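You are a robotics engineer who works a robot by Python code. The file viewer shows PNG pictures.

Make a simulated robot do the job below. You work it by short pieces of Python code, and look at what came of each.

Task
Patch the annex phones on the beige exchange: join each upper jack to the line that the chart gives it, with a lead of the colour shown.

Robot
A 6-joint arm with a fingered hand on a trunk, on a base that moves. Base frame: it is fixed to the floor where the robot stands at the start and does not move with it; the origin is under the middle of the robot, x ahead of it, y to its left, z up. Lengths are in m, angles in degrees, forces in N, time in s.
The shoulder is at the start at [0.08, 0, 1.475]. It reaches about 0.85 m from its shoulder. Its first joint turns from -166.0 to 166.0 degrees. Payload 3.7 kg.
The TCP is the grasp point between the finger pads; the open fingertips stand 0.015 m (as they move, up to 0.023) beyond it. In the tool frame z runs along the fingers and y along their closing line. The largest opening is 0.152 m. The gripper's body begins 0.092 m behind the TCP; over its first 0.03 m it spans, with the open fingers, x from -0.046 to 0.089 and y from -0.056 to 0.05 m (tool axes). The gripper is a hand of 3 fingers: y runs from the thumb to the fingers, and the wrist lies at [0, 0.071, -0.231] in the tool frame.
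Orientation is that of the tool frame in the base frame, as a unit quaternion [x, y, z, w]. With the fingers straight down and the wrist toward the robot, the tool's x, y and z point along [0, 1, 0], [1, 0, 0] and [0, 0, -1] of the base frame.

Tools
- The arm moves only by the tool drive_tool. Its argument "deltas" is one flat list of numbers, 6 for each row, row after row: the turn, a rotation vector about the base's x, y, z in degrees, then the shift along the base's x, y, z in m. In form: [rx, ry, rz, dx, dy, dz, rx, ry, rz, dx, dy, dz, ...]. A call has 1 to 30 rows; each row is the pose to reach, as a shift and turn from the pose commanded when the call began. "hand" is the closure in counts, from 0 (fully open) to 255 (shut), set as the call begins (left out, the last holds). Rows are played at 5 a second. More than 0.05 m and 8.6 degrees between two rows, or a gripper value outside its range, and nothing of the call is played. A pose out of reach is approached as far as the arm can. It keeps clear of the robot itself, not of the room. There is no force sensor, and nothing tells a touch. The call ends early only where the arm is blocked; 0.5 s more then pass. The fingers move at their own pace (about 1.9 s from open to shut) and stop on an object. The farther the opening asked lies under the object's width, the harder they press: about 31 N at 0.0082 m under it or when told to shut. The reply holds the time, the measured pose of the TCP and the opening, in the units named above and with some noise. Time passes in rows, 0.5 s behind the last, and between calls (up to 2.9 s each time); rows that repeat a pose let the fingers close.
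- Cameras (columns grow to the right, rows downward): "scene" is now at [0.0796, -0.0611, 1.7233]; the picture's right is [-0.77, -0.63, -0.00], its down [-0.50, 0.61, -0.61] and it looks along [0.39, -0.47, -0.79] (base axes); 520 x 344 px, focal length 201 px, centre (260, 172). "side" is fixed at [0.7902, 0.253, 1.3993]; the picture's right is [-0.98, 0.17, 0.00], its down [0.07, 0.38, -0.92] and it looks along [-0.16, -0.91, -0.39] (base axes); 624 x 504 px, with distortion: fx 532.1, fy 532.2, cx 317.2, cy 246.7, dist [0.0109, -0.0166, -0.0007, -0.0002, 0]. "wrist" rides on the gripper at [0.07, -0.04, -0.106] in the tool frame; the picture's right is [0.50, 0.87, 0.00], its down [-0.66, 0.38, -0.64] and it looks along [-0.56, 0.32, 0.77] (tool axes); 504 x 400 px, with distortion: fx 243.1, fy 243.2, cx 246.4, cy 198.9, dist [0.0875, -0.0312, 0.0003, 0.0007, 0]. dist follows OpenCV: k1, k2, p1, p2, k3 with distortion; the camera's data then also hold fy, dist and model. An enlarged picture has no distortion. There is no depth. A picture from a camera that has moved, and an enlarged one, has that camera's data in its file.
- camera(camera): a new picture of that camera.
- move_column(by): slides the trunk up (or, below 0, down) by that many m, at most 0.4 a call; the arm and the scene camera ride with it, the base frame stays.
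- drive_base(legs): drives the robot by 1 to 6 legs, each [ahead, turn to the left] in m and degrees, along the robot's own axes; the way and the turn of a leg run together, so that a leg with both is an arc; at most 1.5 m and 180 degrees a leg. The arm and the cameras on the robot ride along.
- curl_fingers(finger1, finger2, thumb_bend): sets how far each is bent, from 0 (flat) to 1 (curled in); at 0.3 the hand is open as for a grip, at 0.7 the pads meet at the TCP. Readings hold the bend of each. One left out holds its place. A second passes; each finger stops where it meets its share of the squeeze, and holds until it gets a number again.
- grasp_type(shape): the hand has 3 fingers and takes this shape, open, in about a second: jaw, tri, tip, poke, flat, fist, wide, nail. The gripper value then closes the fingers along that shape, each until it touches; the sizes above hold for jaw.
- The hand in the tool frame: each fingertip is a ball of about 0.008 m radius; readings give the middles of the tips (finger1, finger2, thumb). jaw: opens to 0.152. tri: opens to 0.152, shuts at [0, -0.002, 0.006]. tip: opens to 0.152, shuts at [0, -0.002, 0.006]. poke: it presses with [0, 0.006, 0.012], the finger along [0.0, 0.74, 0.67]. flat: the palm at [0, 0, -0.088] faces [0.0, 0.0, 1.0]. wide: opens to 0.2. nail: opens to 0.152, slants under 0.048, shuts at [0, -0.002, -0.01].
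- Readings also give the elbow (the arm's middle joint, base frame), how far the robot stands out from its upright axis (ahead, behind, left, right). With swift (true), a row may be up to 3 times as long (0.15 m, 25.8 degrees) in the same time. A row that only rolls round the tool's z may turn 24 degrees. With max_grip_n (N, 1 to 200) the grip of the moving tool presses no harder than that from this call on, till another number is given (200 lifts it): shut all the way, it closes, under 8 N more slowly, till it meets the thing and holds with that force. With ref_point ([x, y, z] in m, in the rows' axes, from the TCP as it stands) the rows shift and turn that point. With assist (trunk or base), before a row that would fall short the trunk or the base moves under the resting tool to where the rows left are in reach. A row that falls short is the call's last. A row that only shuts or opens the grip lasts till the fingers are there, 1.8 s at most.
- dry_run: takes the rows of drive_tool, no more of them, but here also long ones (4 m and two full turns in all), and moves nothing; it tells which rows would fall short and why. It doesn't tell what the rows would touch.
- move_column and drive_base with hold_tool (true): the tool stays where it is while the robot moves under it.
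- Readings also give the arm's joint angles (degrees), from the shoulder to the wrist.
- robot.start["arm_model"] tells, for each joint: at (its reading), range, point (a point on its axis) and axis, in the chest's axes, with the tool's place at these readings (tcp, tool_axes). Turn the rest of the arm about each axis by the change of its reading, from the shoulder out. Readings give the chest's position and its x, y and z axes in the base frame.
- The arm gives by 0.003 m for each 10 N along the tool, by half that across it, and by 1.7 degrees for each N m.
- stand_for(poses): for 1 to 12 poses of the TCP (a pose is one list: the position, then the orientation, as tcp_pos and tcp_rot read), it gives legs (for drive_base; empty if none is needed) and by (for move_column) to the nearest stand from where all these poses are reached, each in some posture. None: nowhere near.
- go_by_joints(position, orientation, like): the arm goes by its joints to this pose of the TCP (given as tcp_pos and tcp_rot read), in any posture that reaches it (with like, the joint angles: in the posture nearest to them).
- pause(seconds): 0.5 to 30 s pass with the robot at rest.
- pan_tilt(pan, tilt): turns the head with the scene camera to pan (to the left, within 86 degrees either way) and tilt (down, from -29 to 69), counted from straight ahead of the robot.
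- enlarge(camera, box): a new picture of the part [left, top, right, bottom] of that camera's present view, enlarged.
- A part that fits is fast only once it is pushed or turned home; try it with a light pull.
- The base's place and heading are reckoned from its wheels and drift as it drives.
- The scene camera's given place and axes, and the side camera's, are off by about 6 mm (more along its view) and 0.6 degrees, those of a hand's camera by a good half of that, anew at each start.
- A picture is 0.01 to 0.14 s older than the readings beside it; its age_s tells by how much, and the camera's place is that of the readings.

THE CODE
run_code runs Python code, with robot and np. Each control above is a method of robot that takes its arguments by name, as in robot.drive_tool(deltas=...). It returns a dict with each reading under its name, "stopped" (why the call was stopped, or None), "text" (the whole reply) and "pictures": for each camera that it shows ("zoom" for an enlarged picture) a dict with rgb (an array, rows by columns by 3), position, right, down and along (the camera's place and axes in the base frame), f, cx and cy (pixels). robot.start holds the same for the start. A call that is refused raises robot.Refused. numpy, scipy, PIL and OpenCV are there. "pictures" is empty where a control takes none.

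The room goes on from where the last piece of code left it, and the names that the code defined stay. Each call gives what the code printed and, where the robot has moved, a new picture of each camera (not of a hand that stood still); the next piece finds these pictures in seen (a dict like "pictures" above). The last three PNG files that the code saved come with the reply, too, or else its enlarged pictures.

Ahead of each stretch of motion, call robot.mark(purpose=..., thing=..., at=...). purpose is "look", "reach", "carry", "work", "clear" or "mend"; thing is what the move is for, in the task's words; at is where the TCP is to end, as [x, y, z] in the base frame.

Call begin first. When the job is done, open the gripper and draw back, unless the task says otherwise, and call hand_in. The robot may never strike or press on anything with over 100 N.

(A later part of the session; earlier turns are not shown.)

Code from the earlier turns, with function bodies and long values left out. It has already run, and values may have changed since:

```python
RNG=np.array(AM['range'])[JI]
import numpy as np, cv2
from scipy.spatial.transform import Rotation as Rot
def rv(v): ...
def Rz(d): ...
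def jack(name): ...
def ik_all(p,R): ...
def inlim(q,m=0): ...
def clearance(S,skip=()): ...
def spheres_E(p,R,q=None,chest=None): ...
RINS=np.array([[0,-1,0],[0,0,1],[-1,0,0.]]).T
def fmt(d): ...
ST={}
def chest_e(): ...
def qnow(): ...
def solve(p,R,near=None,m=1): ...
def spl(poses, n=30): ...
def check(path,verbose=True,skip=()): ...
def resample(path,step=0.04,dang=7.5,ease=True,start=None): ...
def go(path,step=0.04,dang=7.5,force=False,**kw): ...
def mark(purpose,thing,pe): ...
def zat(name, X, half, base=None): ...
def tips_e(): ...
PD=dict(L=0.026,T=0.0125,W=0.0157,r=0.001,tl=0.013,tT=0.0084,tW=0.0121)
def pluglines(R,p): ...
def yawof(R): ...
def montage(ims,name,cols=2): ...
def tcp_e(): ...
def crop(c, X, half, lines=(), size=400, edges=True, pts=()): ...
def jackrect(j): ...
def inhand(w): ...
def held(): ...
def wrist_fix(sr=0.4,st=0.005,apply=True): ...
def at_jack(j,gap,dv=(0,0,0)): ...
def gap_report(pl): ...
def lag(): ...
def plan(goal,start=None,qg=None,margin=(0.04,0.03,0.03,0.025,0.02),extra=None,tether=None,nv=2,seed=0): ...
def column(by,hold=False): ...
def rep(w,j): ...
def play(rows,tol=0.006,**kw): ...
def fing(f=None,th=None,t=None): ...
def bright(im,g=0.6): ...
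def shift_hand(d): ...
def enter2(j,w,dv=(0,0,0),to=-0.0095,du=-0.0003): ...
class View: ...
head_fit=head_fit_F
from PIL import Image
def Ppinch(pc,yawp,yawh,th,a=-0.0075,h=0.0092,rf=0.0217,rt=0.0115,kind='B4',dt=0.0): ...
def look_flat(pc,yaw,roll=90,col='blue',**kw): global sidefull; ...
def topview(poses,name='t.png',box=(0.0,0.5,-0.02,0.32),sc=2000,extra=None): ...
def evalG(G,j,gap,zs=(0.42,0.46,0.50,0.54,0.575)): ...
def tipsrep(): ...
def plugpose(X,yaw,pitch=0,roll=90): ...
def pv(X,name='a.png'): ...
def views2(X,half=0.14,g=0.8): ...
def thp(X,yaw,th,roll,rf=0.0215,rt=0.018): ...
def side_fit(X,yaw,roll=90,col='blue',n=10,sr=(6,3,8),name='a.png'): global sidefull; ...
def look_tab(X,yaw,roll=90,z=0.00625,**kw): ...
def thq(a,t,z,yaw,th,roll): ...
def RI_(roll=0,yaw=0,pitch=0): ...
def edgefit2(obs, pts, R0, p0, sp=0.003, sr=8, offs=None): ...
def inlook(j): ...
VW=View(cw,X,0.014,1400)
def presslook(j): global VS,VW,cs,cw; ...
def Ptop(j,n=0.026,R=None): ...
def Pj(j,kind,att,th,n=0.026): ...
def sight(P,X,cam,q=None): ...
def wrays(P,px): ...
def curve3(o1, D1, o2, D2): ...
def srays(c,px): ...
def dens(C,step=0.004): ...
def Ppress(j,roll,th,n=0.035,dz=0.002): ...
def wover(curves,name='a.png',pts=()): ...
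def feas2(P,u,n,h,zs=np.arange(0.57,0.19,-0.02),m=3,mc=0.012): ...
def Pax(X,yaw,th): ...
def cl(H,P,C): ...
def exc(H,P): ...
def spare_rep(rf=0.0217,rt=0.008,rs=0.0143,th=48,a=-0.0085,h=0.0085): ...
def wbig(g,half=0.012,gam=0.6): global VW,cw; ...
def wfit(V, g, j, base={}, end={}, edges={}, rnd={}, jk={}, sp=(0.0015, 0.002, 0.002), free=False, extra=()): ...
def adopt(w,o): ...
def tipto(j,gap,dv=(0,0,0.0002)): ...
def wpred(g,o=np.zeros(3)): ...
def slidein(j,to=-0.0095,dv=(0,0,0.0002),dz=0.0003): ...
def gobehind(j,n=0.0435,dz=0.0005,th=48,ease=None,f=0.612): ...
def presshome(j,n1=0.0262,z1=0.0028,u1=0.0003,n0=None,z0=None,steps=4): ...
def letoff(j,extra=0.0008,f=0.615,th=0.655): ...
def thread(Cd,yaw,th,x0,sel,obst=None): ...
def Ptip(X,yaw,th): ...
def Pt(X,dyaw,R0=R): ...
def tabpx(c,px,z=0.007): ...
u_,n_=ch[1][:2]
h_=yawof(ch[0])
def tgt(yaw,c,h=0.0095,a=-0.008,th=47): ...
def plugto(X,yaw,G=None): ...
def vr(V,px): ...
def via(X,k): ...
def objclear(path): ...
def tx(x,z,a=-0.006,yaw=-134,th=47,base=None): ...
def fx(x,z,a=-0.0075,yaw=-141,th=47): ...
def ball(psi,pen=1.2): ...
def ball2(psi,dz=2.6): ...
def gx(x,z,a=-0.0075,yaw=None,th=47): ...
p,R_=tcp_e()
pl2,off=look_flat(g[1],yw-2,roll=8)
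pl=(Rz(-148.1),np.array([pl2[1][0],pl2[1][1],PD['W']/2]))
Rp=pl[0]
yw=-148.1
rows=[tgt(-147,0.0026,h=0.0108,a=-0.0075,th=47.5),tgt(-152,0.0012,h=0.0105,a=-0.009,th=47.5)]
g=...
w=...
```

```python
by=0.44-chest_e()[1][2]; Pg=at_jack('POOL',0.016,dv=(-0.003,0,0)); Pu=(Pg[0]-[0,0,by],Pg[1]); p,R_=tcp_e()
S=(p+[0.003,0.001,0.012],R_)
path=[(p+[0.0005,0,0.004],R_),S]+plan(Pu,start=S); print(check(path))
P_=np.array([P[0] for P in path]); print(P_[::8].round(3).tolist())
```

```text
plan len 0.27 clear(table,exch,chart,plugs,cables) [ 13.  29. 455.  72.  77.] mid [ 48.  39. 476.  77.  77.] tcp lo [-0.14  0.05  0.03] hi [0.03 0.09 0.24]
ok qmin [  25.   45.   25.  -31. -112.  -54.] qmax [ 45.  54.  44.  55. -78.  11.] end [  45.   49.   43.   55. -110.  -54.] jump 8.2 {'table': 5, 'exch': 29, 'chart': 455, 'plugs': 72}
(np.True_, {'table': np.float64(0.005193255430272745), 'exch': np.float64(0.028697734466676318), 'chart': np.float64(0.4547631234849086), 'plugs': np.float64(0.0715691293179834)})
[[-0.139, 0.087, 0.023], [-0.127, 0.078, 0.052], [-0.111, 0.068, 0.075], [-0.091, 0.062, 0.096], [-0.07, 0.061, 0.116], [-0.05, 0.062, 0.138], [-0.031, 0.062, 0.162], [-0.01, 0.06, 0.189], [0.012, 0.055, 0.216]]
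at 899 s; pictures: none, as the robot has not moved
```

```python
mark('carry','blue lead for 405-L8: rest its plug in the free jack to change grip',Pg[0])
go(path,step=0.028,dang=6.5); column(by); lag(); tipsrep(); print(chest_e()[1],qnow().round())
wrist_fix(); g=held(); rep(g,'POOL'); wbig(g,half=0.016)
X=g[1]+g[0][:,0]*0.018; cs=zat('side',X,0.035); VS=View(cs,X,0.03,900)
b,fh=head_fit(); hb=b.moved(*fh); cH=zat('scene',X,0.035,hb).moved(hb.R,hb.t); VH=View(cH,X,0.03,900)
montage([bright(crop(cs,X,0.03,pluglines(*g)+jackrect('POOL'),size=900,edges=False),0.6),bright(crop(cH,X,0.03,pluglines(*g)+jackrect('POOL'),size=900,edges=False),0.6)],'b.png')
```

```text
ok qmin [  25.   45.   25.  -31. -112.  -54.] qmax [ 45.  54.  44.  55. -78.  11.] end [  45.   49.   43.   55. -110.  -54.] jump 8.2 {'table': 5, 'exch': 29, 'chart': 455, 'plugs': 72}
lag mm [ 0.2  0.  -0.1] rot [ 0.2 -0.2  0.2] tips [[0.0158, 0.01, 0.0082], [-0.0138, 0.0079, 0.0066], [0.0, -0.0079, 0.0061]]
[0.64, 0.66, 0.7] [[15.8, 10.0, 8.2], [-13.8, 7.9, 6.6], [0.0, -7.9, 6.1]] apart 24.0
[0.1946 0.6755 0.4419] [  44.   49.   43.   55. -110.  -54.]
face: n 9 inl 9 med 0.08 rot [ 0.24 -0.13  0.12] shift mm [-1.25  0.74 -0.59]
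   tip-jack [-3.87 16.84 -1.21] angles [ 0.1  0.1 -0.2]
face: n 68 inl 68 med 0.18 rot [-0.07 -0.09  0.15] shift mm [-2.48  5.18  0.5 ]
at 905 s; pictures: scene, wrist, side, a.png, b.png
```

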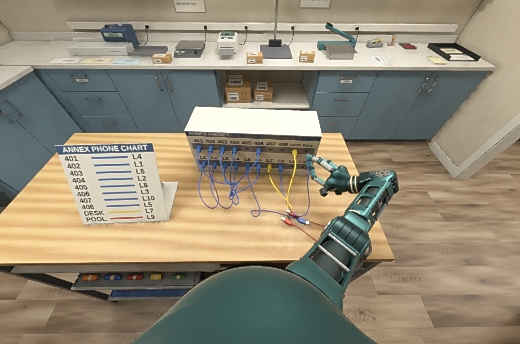

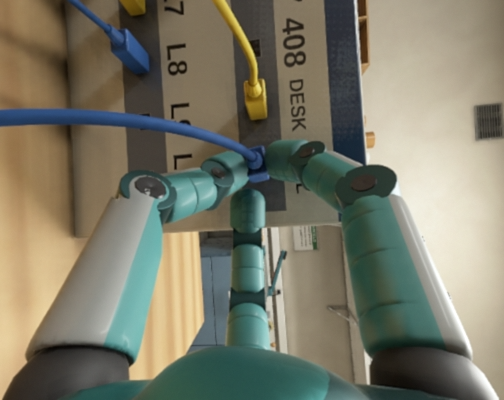

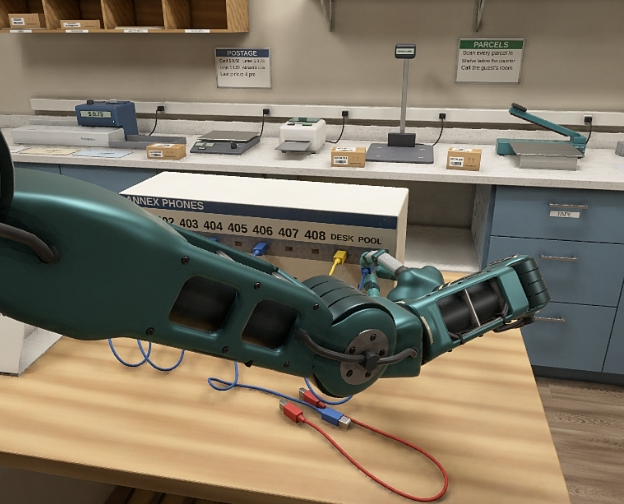

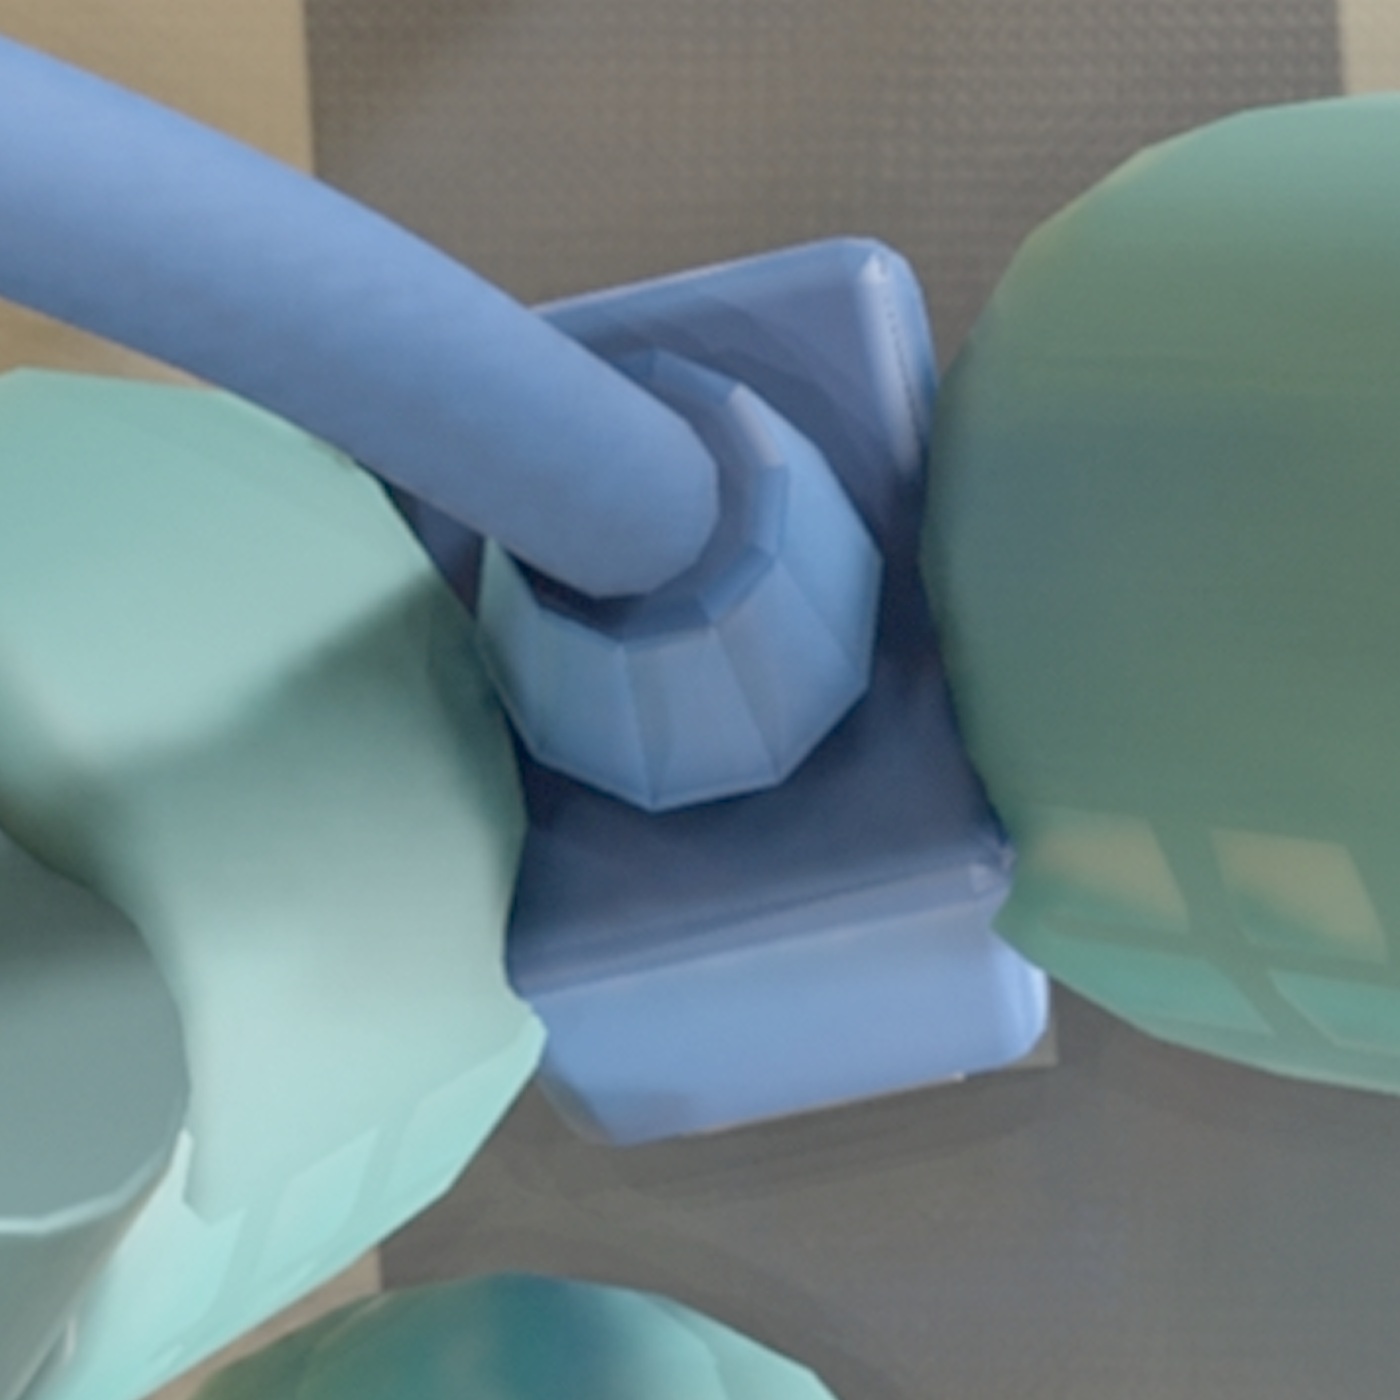

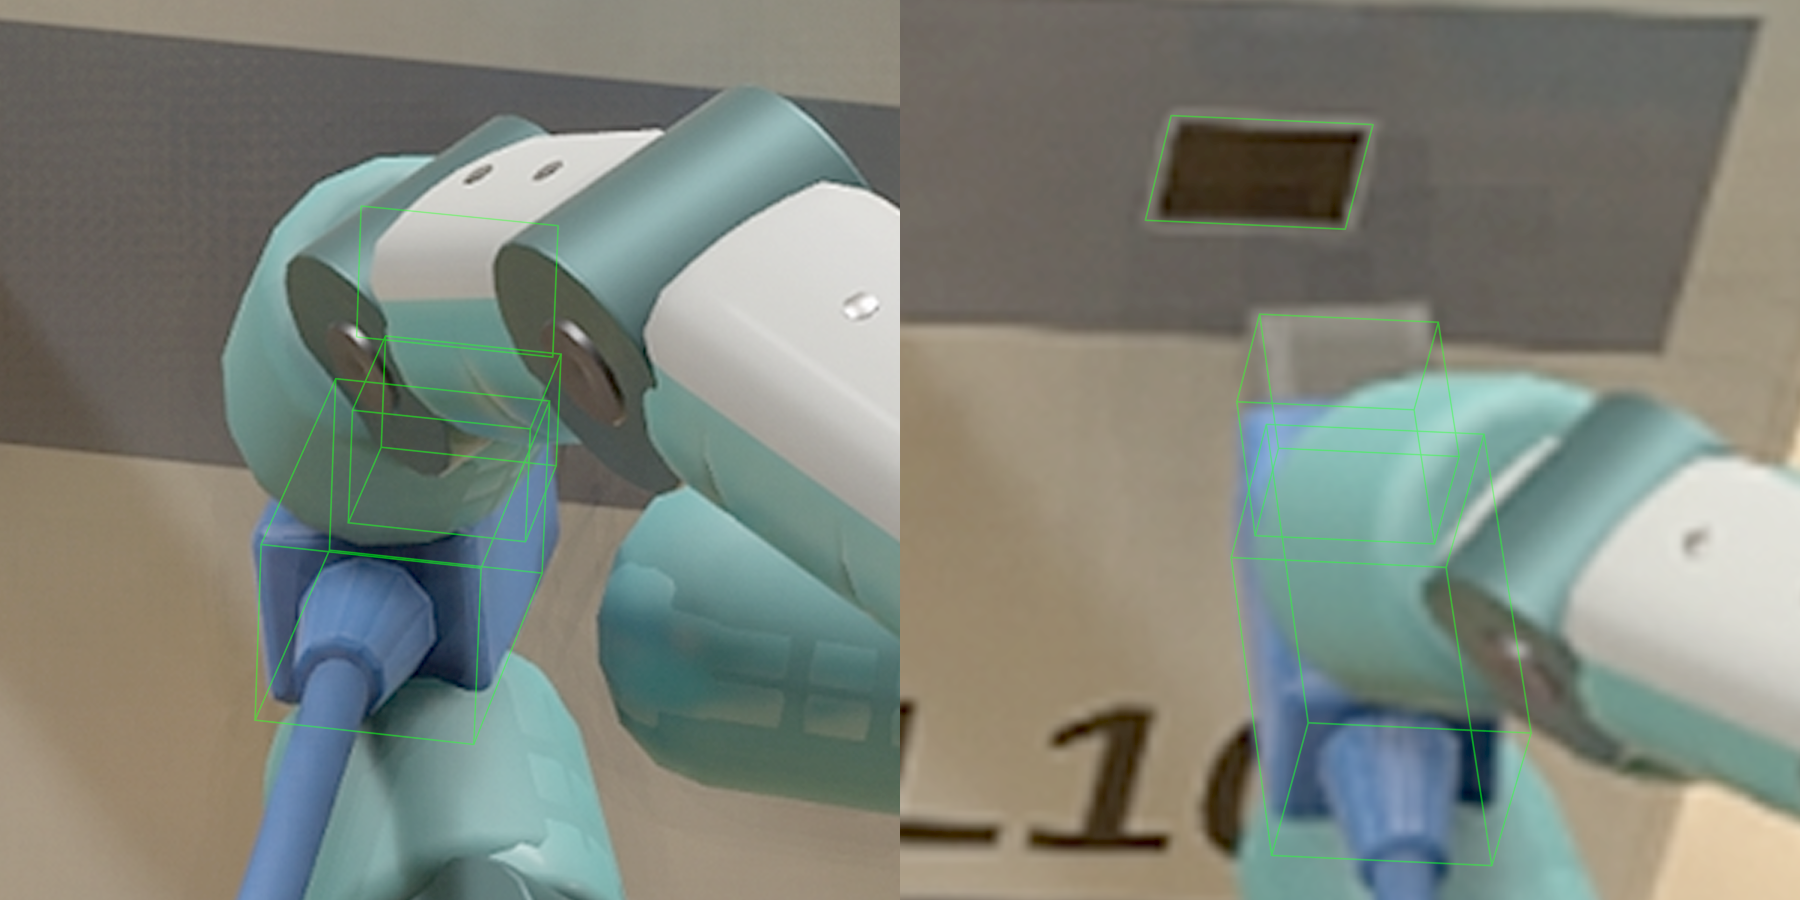

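```python
g0=(g[0]@rv([np.radians(-9),0,0]),g[1])
args=dict(base={2:(782,780),3:(652,808),4:(533,757),5:(476,640),1:(868,683),0:(883,557)},end={2:(710,627),3:(622,643),4:(540,608),1:(775,560),0:(784,467),-1:(737,385),-2:(657,349)},edges={'-0-':[(570,300),(820,242)],'+0+':[(660,1139),(990,1068)],'0-+':[(550,1095),(585,1132)]},sp=(0.003,0.002,0.002))
w1,o1_=wfit(VW,g0,'POOL',**args)
w,o=wfit(VW,g0,'POOL',**args,extra=[(VS,'-0-',[(256,570),(272,680)]),(VS,'0-+',[(520,630),(550,560)]),(VS,'--0',[(290,701),(465,688)])])
X=g[1]+g[0][:,0]*0.018
montage([bright(crop(cs,X,0.03,pluglines(*w)+jackrect('POOL'),size=800,edges=False),0.6),bright(crop(cH,X,0.03,pluglines(*w)+jackrect('POOL'),size=800,edges=False),0.6)],'b.png')
inhand((w[0],w[1]-o))
for gap in (0.016,0.005,-0.008): P=at_jack('POOL',gap); print(gap,solve(*P,m=-5),feas2(P,u_,n_,h_,zs=np.arange(0.57,0.19,-0.01),mc=0.01,m=1))
```

```text
res [-0.4, 0.4, 0.7, 0.1, 1.6, -0.0, 0.3, 2.1, 0.1, 1.0, 0.2, 0.7, 0.1, -0.8, -0.7, 0.2, -1.1, -0.2, -0.5, -1.2, 0.1, -0.7, 0.7, 0.2, -0.3, 0.2, 0.7, -0.2, 1.1, 0.1, 0.7, -1.0]
cam off [ 0.01 -0.01 -0.01] boot [4.36 2.9  9.59] sd [0.3 0.1 0.1 0.6 0.3 0.3]
   tip-jack [-4.62 17.32 -0.96] angles [-7.4 -0.8 -0.7]
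   pinch in plug [[-6.3, 12.1, 2.1], [-7.3, -11.8, 2.4]]
res [-0.5, -0.1, 0.9, -0.2, 1.8, 0.0, 0.4, 2.5, -0.3, 0.4, -0.4, 0.3, 0.3, -1.2, -0.3, 0.0, -0.6, -0.2, -0.4, -1.6, -0.0, -1.0, 0.5, 0.2, -0.5, 0.4, -0.7, -1.0, 0.7, 0.7, 1.1, -1.1, -1.8, -0.2, 1.7, 0.8, 1.0, -4.0]
cam off [-0.04 -0.82  1.  ] boot [4.39 2.92 9.5 ] sd [0.3 0.1 0.1 0.5 0.2 0.1]
   tip-jack [-4.58 15.26 -0.13] angles [-7.9 -1.1 -0.8]
   pinch in plug [[-7.5, 12.2, 2.5], [-8.5, -11.7, 2.6]]
0.016 [  44.7615   55.82     21.117    58.4446 -105.7019  -64.4217] 40-44(28)
0.005 None 38-42(17)
-0.008 None 35-40(4)
at 905 s; pictures: b.png
```

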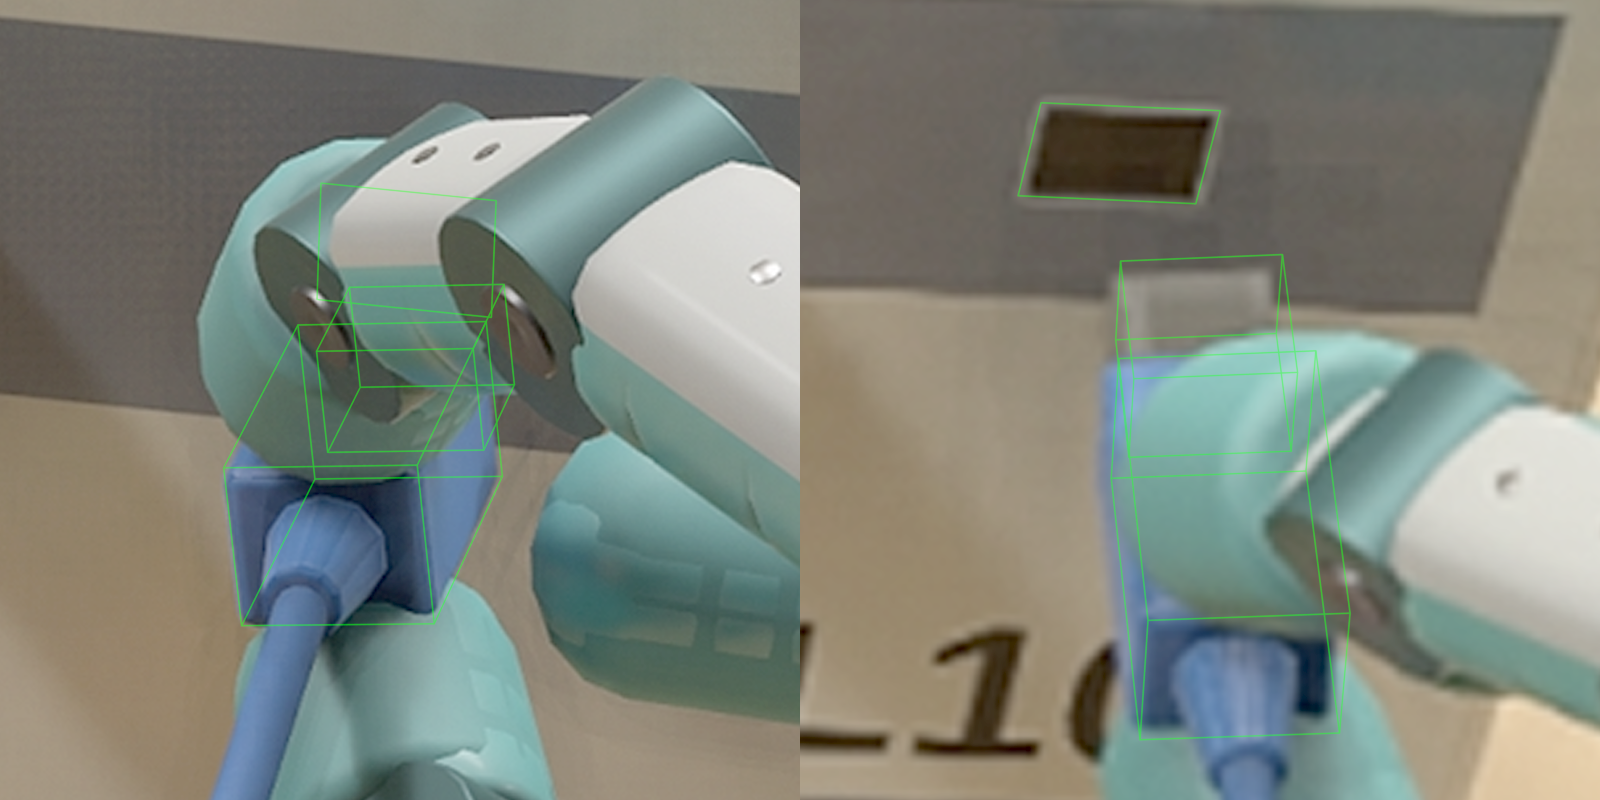

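```python
adopt(w,o)
def qat(P,z):
    Rc,tc=chest_e(); tc=tc*[1,1,0]+[0,0,z]; S=[q for q in ik_all(Rc.T@(P[0]-tc),Rc.T@P[1]) if inlim(q,-8)]
    return min(S,key=lambda q:np.abs(q-qnow()).sum()) if S else None
def f_(P,z):
    q=qat(P,z); return '   --   ' if q is None else '%3d/%4d'%(round(q[2]),round(q[4]))
zs=(0.442,0.42,0.41,0.40,0.39)
for roll,yaw_,pit in ((-8,-1,-1),(-4,0,0),(0,0,0),(-2,0,0),(-2,2,0),(-2,-2,0),(-2,0,2),(-2,0,-2)):
    ST['RI']=RINS@rv(np.radians([roll,yaw_,pit]))
    print((roll,yaw_,pit),[[f_(at_jack('POOL',gap),z) for z in zs] for gap in (0.012,-0.0085)])
ST['RI']=RINS; print(RNG[4])
```

```text
(-8, -1, -1) [[' 42/-109', ' 48/-112', ' 50/-113', ' 52/-114', ' 54/-115'], [' 27/-103', ' 37/-108', ' 40/-109', ' 42/-110', ' 44/-112']]
(-4, 0, 0) [[' 30/-107', ' 39/-111', ' 42/-112', ' 44/-113', ' 47/-114'], ['   --   ', '   --   ', ' 26/-106', ' 31/-108', ' 35/-110']]
(0, 0, 0) [['   --   ', ' 31/-109', ' 36/-111', ' 39/-112', ' 42/-113'], ['   --   ', '   --   ', '   --   ', ' 17/-105', ' 26/-108']]
(-2, 0, 0) [[' 23/-105', ' 35/-110', ' 39/-111', ' 42/-113', ' 44/-114'], ['   --   ', '   --   ', '   --   ', ' 26/-107', ' 31/-109']]
(-2, 2, 0) [['   --   ', ' 23/-108', ' 30/-111', ' 34/-112', ' 37/-114'], ['   --   ', '   --   ', '   --   ', '   --   ', '   --   ']]
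(-2, -2, 0) [[' 35/-107', ' 43/-110', ' 46/-111', ' 48/-112', ' 50/-113'], ['   --   ', ' 28/-105', ' 33/-107', ' 37/-108', ' 40/-110']]
(-2, 0, 2) [[' 18/-103', ' 34/-109', ' 38/-110', ' 41/-111', ' 44/-113'], ['   --   ', '   --   ', '   --   ', ' 24/-106', ' 29/-108']]
(-2, 0, -2) [[' 26/-107', ' 37/-111', ' 40/-113', ' 43/-114', ' 45/-115'], ['   --   ', '   --   ', ' 21/-106', ' 28/-109', ' 32/-110']]
[-115.   55.]
at 905 s; pictures: none, as the robot has not moved
```

```python
ST['RI']=RINS@rv(np.radians([-2.0,-2,0])); P=at_jack('POOL',0.012)
rows=resample(spl([P],n=6),0.003,2.5)
if check(rows)[0]:
    play(rows); column(0.40-chest_e()[1][2],hold=True); lag()
    ST['RI']=RINS@rv(np.radians([-1.0,-1.2,0])); P=at_jack('POOL',0.0035,dv=(0,0,0.0002)); rows=resample(spl([P],n=6),0.003,2.5)
    if check(rows)[0]: play(rows); lag()
    wrist_fix(); g=held(); ST['RI']=RINS; rep(g,'POOL'); wbig(g,half=0.014)
    X=g[1]+g[0][:,0]*0.015; cs=zat('side',X,0.03); VS=View(cs,X,0.025,900)
    b,fh=head_fit(); hb=b.moved(*fh); cH=zat('scene',X,0.03,hb).moved(hb.R,hb.t); VH=View(cH,X,0.025,900)
    montage([bright(crop(cs,X,0.025,pluglines(*g)+jackrect('POOL'),size=900,edges=False),0.6),bright(crop(cH,X,0.025,pluglines(*g)+jackrect('POOL'),size=900,edges=False),0.6)],'b.png')
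```

```text
ok qmin [  44.   49.   35.   56. -109.  -57.] qmax [  45.   50.   41.   60. -107.  -55.] end [  44.   50.   35.   60. -107.  -57.] jump 2.4 {'table': 100, 'exch': 25, 'chart': 515, 'plugs': 32}
lag mm [0.  0.4 0.4] rot [-0.1 -0.2 -0.1] tips [[0.0171, 0.01, 0.0083], [-0.0138, 0.0079, 0.0066], [0.0, -0.0079, 0.0061]]
ok qmin [  44.   48.   41.   63. -112.  -50.] qmax [  44.   51.   48.   63. -111.  -47.] end [  44.   51.   41.   63. -111.  -50.] jump 2.2 {'table': 100, 'exch': 16, 'chart': 508, 'plugs': 31}
lag mm [1.2 1.5 1.1] rot [-0.1  0.2 -0.1] tips [[0.0171, 0.01, 0.0083], [-0.0138, 0.0079, 0.0066], [0.0, -0.0079, 0.0061]]
face: n 9 inl 9 med 0.11 rot [-0.04  0.22 -0.13] shift mm [ 1.05  0.35 -1.67]
   tip-jack [ 0.65  3.79 -1.46] angles [-1.2 -1.3  0. ]
face: n 58 inl 58 med 0.15 rot [-0.08 -0.08  0.15] shift mm [-2.21  5.88  2.  ]
at 909 s; pictures: scene, wrist, side, a.png, b.png
```

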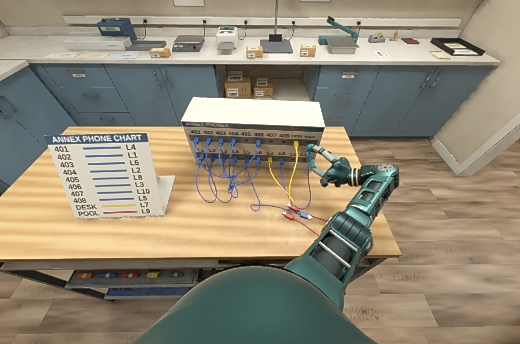

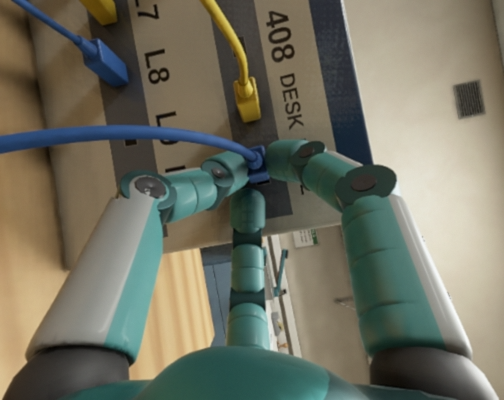

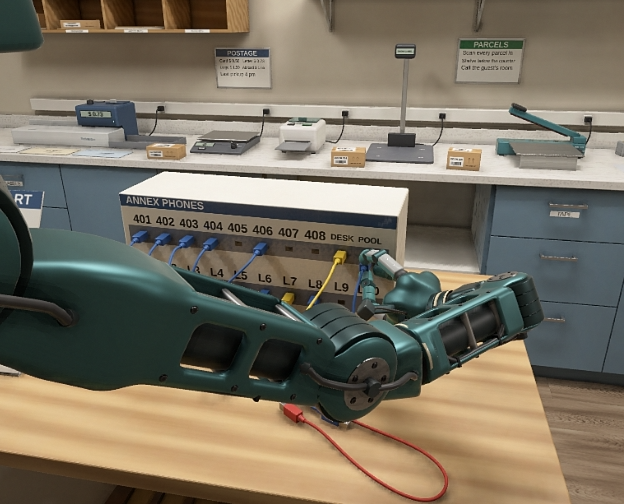

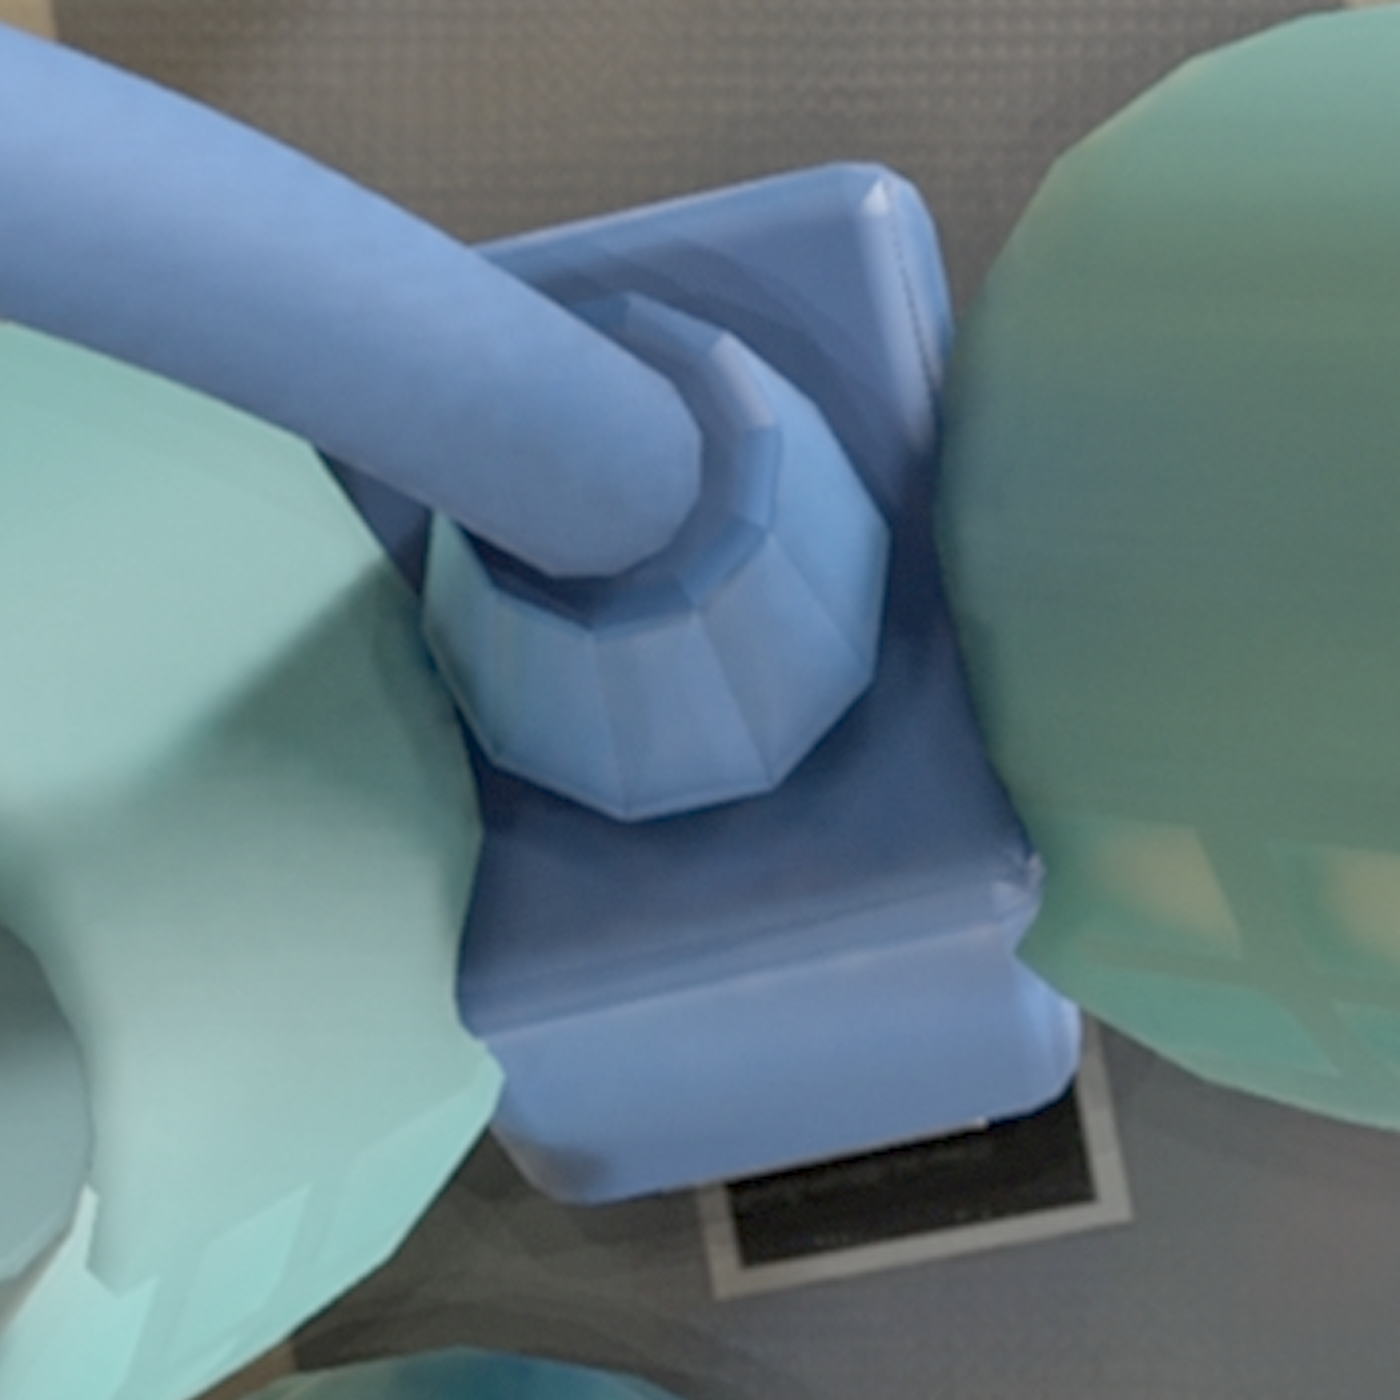

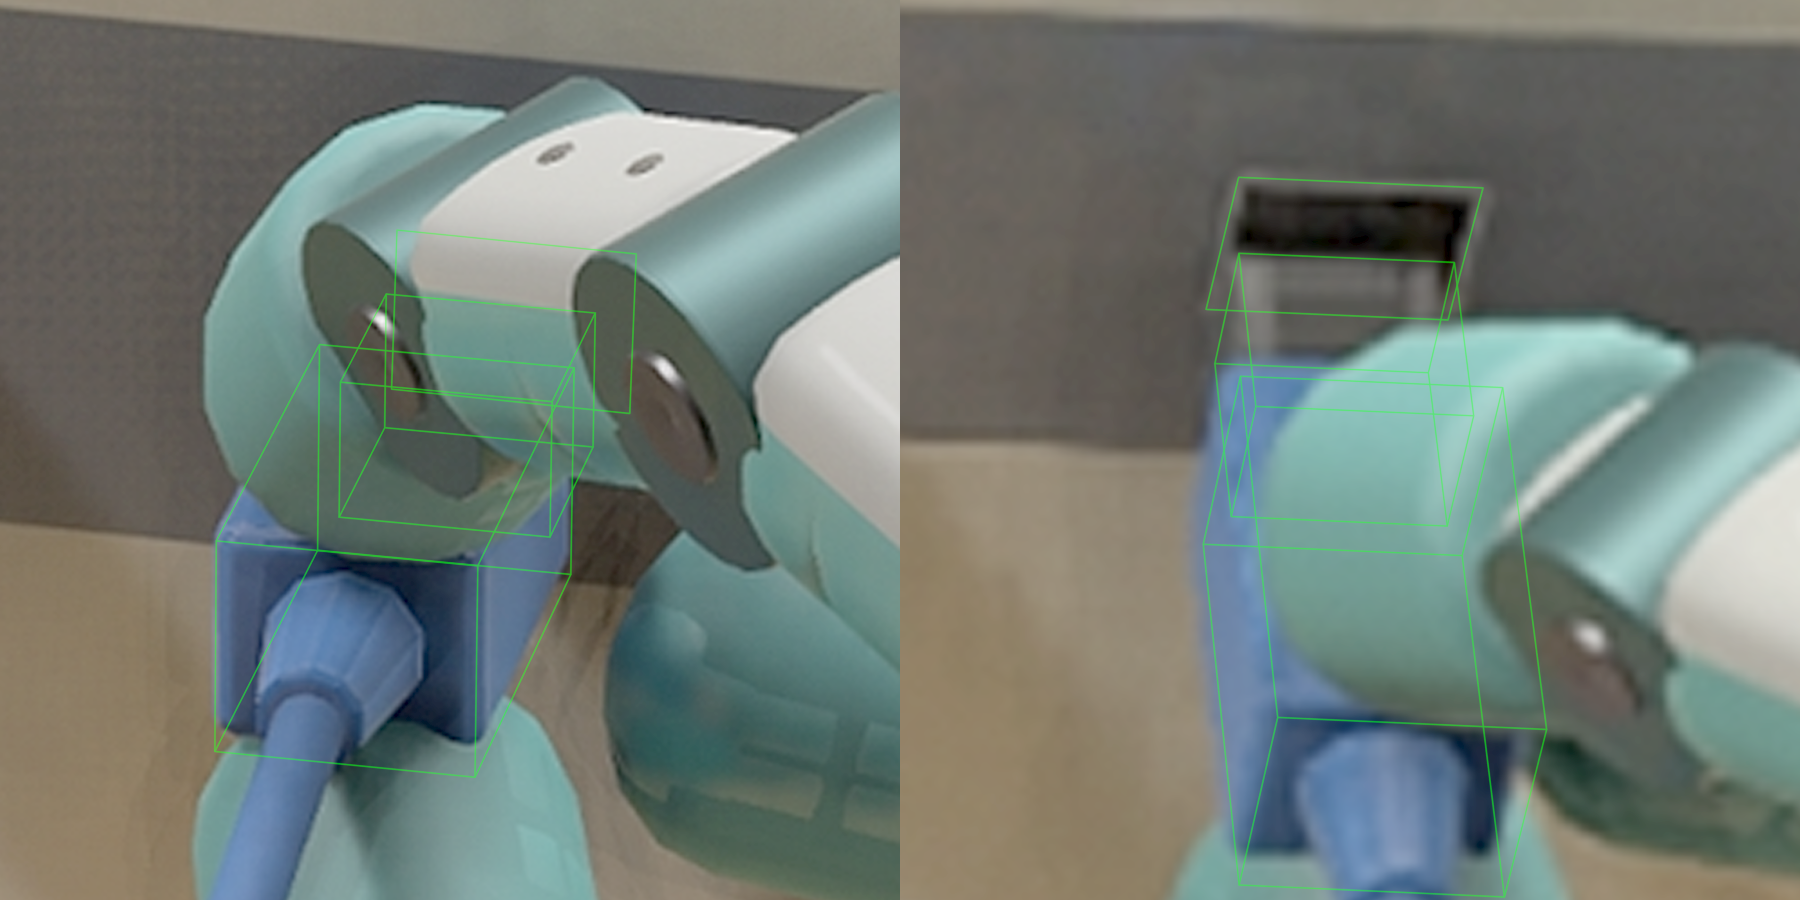

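```python
args=dict(base={2:(777,790),3:(628,821),4:(492,763),5:(422,628),1:(876,680),0:(892,533)},end={2:(698,612),3:(594,630),4:(497,590),1:(771,533),0:(781,428),-1:(725,333),-2:(632,291)},edges={'-0-':[(510,238),(800,170)],'+0+':[(630,1199),(1010,1117)],'0-+':[(500,1145),(545,1190)]},jk={(-1,-1,0):(744,1270),(-1,-1,1):(718,1300),(-1,1,0):(1098,1201),(-1,1,1):(1133,1220)},sp=(0.002,0.002,0.002))
w1,o1_=wfit(VW,g,'POOL',**args)
w,o=wfit(VW,g,'POOL',**args,extra=[(VS,'-0-',[(217,570),(219,710)]),(VS,'0-+',[(500,700),(555,590)]),(VS,'--0',[(230,732),(465,742)])])
```

```text
res [-0.4, 0.2, 0.4, 0.2, 0.9, -0.1, 0.5, 2.1, 0.1, 0.1, 0.5, 0.2, -0.6, -0.7, -0.8, 0.5, -0.6, -0.0, -0.6, -0.8, 0.0, -0.9, 1.0, 0.1, 0.0, 0.2, 0.5, -0.5, 0.9, 0.1, 1.2, -1.4, -1.2, -0.3, -0.4, 0.4, 0.9, -0.4, 0.5, 0.4]
cam off [-0.02  0.06 -0.2 ] boot [4.36 2.9  9.71] sd [0.3 0.1 0.1 0.6 0.1 0.1]
   tip-jack [ 0.47  5.81 -1.6 ] angles [-0.9 -0.9 -0. ]
   pinch in plug [[-6.2, 13.0, 1.2], [-6.6, -11.8, 2.2]]
res [-0.8, -0.9, 0.4, -0.6, 1.2, -0.5, 0.7, 2.1, -0.7, -0.8, -0.7, -0.3, -0.2, -1.5, -0.1, -0.2, 0.2, -0.4, -0.6, -1.4, -0.2, -1.2, 0.7, 0.2, -0.0, 0.6, -2.5, -2.9, 1.0, 1.1, 2.2, -1.3, -2.2, 0.1, -1.5, 0.9, 0.7, -0.2, 0.4, 0.8, -1.7, -0.7, -0.1, 0.6, 0.0, -4.7]
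cam off [ 0.16 -1.43 -0.17] boot [4.42 2.94 9.5 ] sd [0.3 0.1 0.1 0.3 0.1 0.1]
   tip-jack [ 0.92  1.43 -1.85] angles [-1.4 -1.4 -0.2]
   pinch in plug [[-9.1, 13.1, 2.0], [-9.4, -11.7, 2.8]]
at 909 s; pictures: none, as the robot has not moved
```

```python
adopt((w1[0],w1[1]+[0.0002,-0.0022,-0.0001]),o1_); P=tipto('POOL',0.0018,dv=(0,0,0.0001)); p,R_=tcp_e()
play([((p+P[0])/2,R_),P]); lag(); g=held(); rep(g,'POOL'); wbig(g,half=0.014)
print(VW.proj(np.array([jack('POOL')+[-0.0071,0,-0.00525],jack('POOL')+[-0.0071,0,0.00525]])).round())
```

```text
lag mm [ 0.  -0.7  0.4] rot [-0.1  0.1 -0.1] tips [[0.0171, 0.01, 0.0083], [-0.0138, 0.0079, 0.0066], [0.0, -0.0079, 0.0061]]
   tip-jack [-0.   1.8  0.1] angles [-0.9 -0.9 -0. ]
[[ 631. 1271.]
 [1054. 1190.]]
at 910 s; pictures: scene, wrist, side, a.png
```

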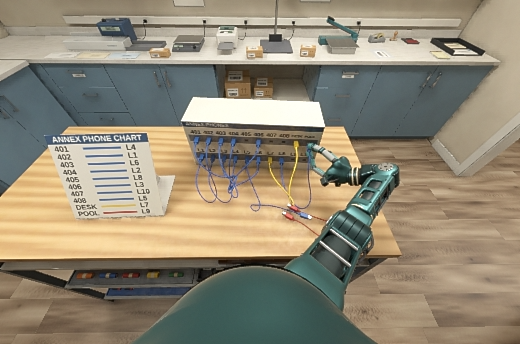

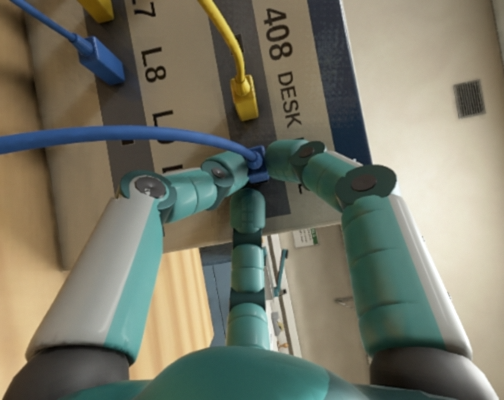

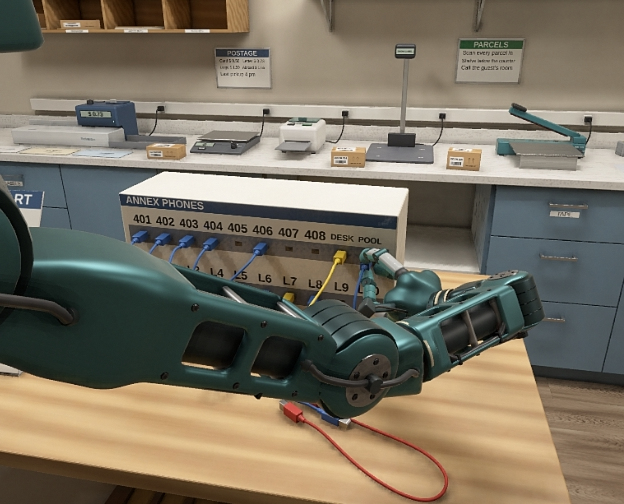

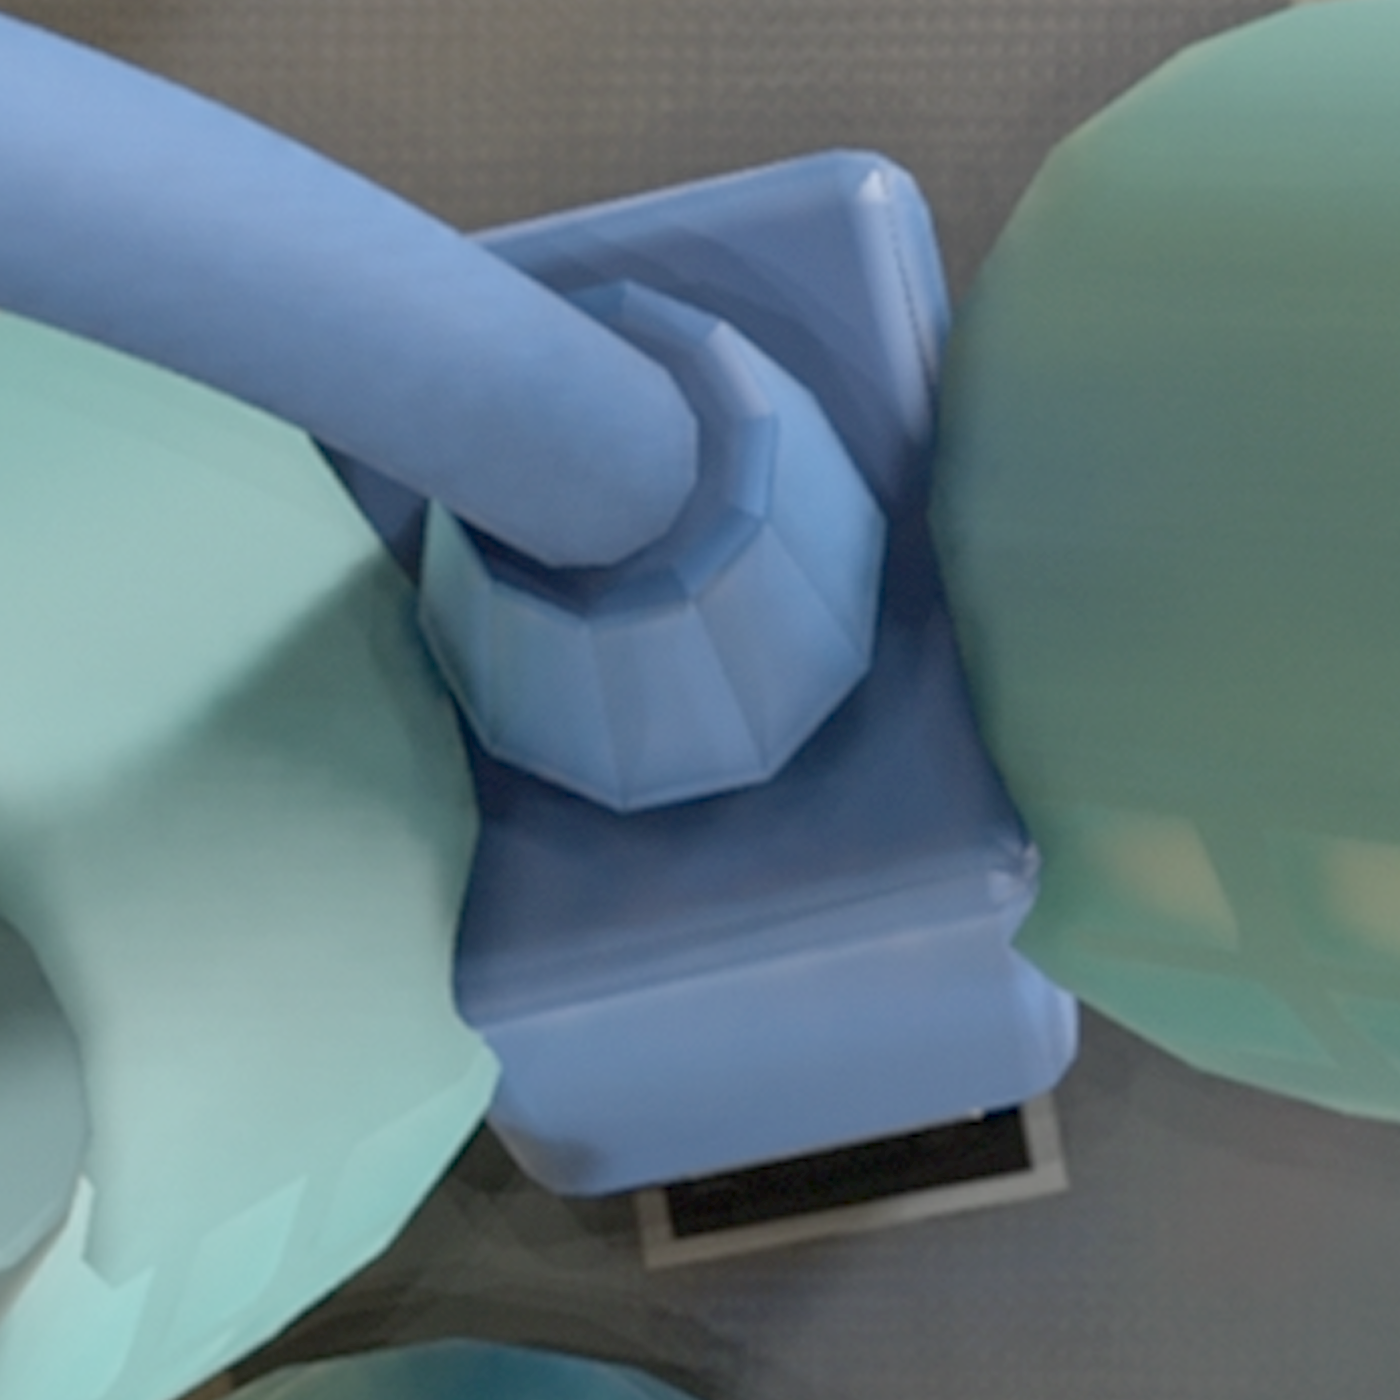

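```python
print(enter2('POOL',held(),dv=(0,0,0.0004),to=-0.0075,du=0)); w=inlook('POOL')
X=jack('POOL')+[0,0.01,0]; cH=zat('scene',X,0.03,hb).moved(hb.R,hb.t)
Image.fromarray(bright(crop(cH,X,0.022,pluglines(RINS,jack('POOL')+[0,PD['L']/2+0.0067,0])[:12]+jackrect('POOL'),size=800,edges=False),0.6)).save('b.png')
```

```text
lag mm [0.3 1.3 1. ] rot [-0.3 -0.7  0.3] tips [[0.0161, 0.0101, 0.0084], [-0.0138, 0.0079, 0.0066], [0.0, -0.0079, 0.0061]]
held back mm 2.0
lag mm [-1.2  3.5  0.1] rot [-0.1 -0.5  0.3] tips [[0.0161, 0.0101, 0.0084], [-0.0138, 0.0079, 0.0066], [0.0, -0.0079, 0.0061]]
True
face: n 9 inl 9 med 0.23 rot [ 0.03 -0.4   0.11] shift mm [-1.3  -0.76  0.81]
   tip-jack [-0.96 -4.74  1.3 ] angles [-0.5 -0.8 -0.1]
actual-cmd [-0.98  2.74  0.84]
at 912 s; pictures: scene, wrist, side, a.png, b.png
```

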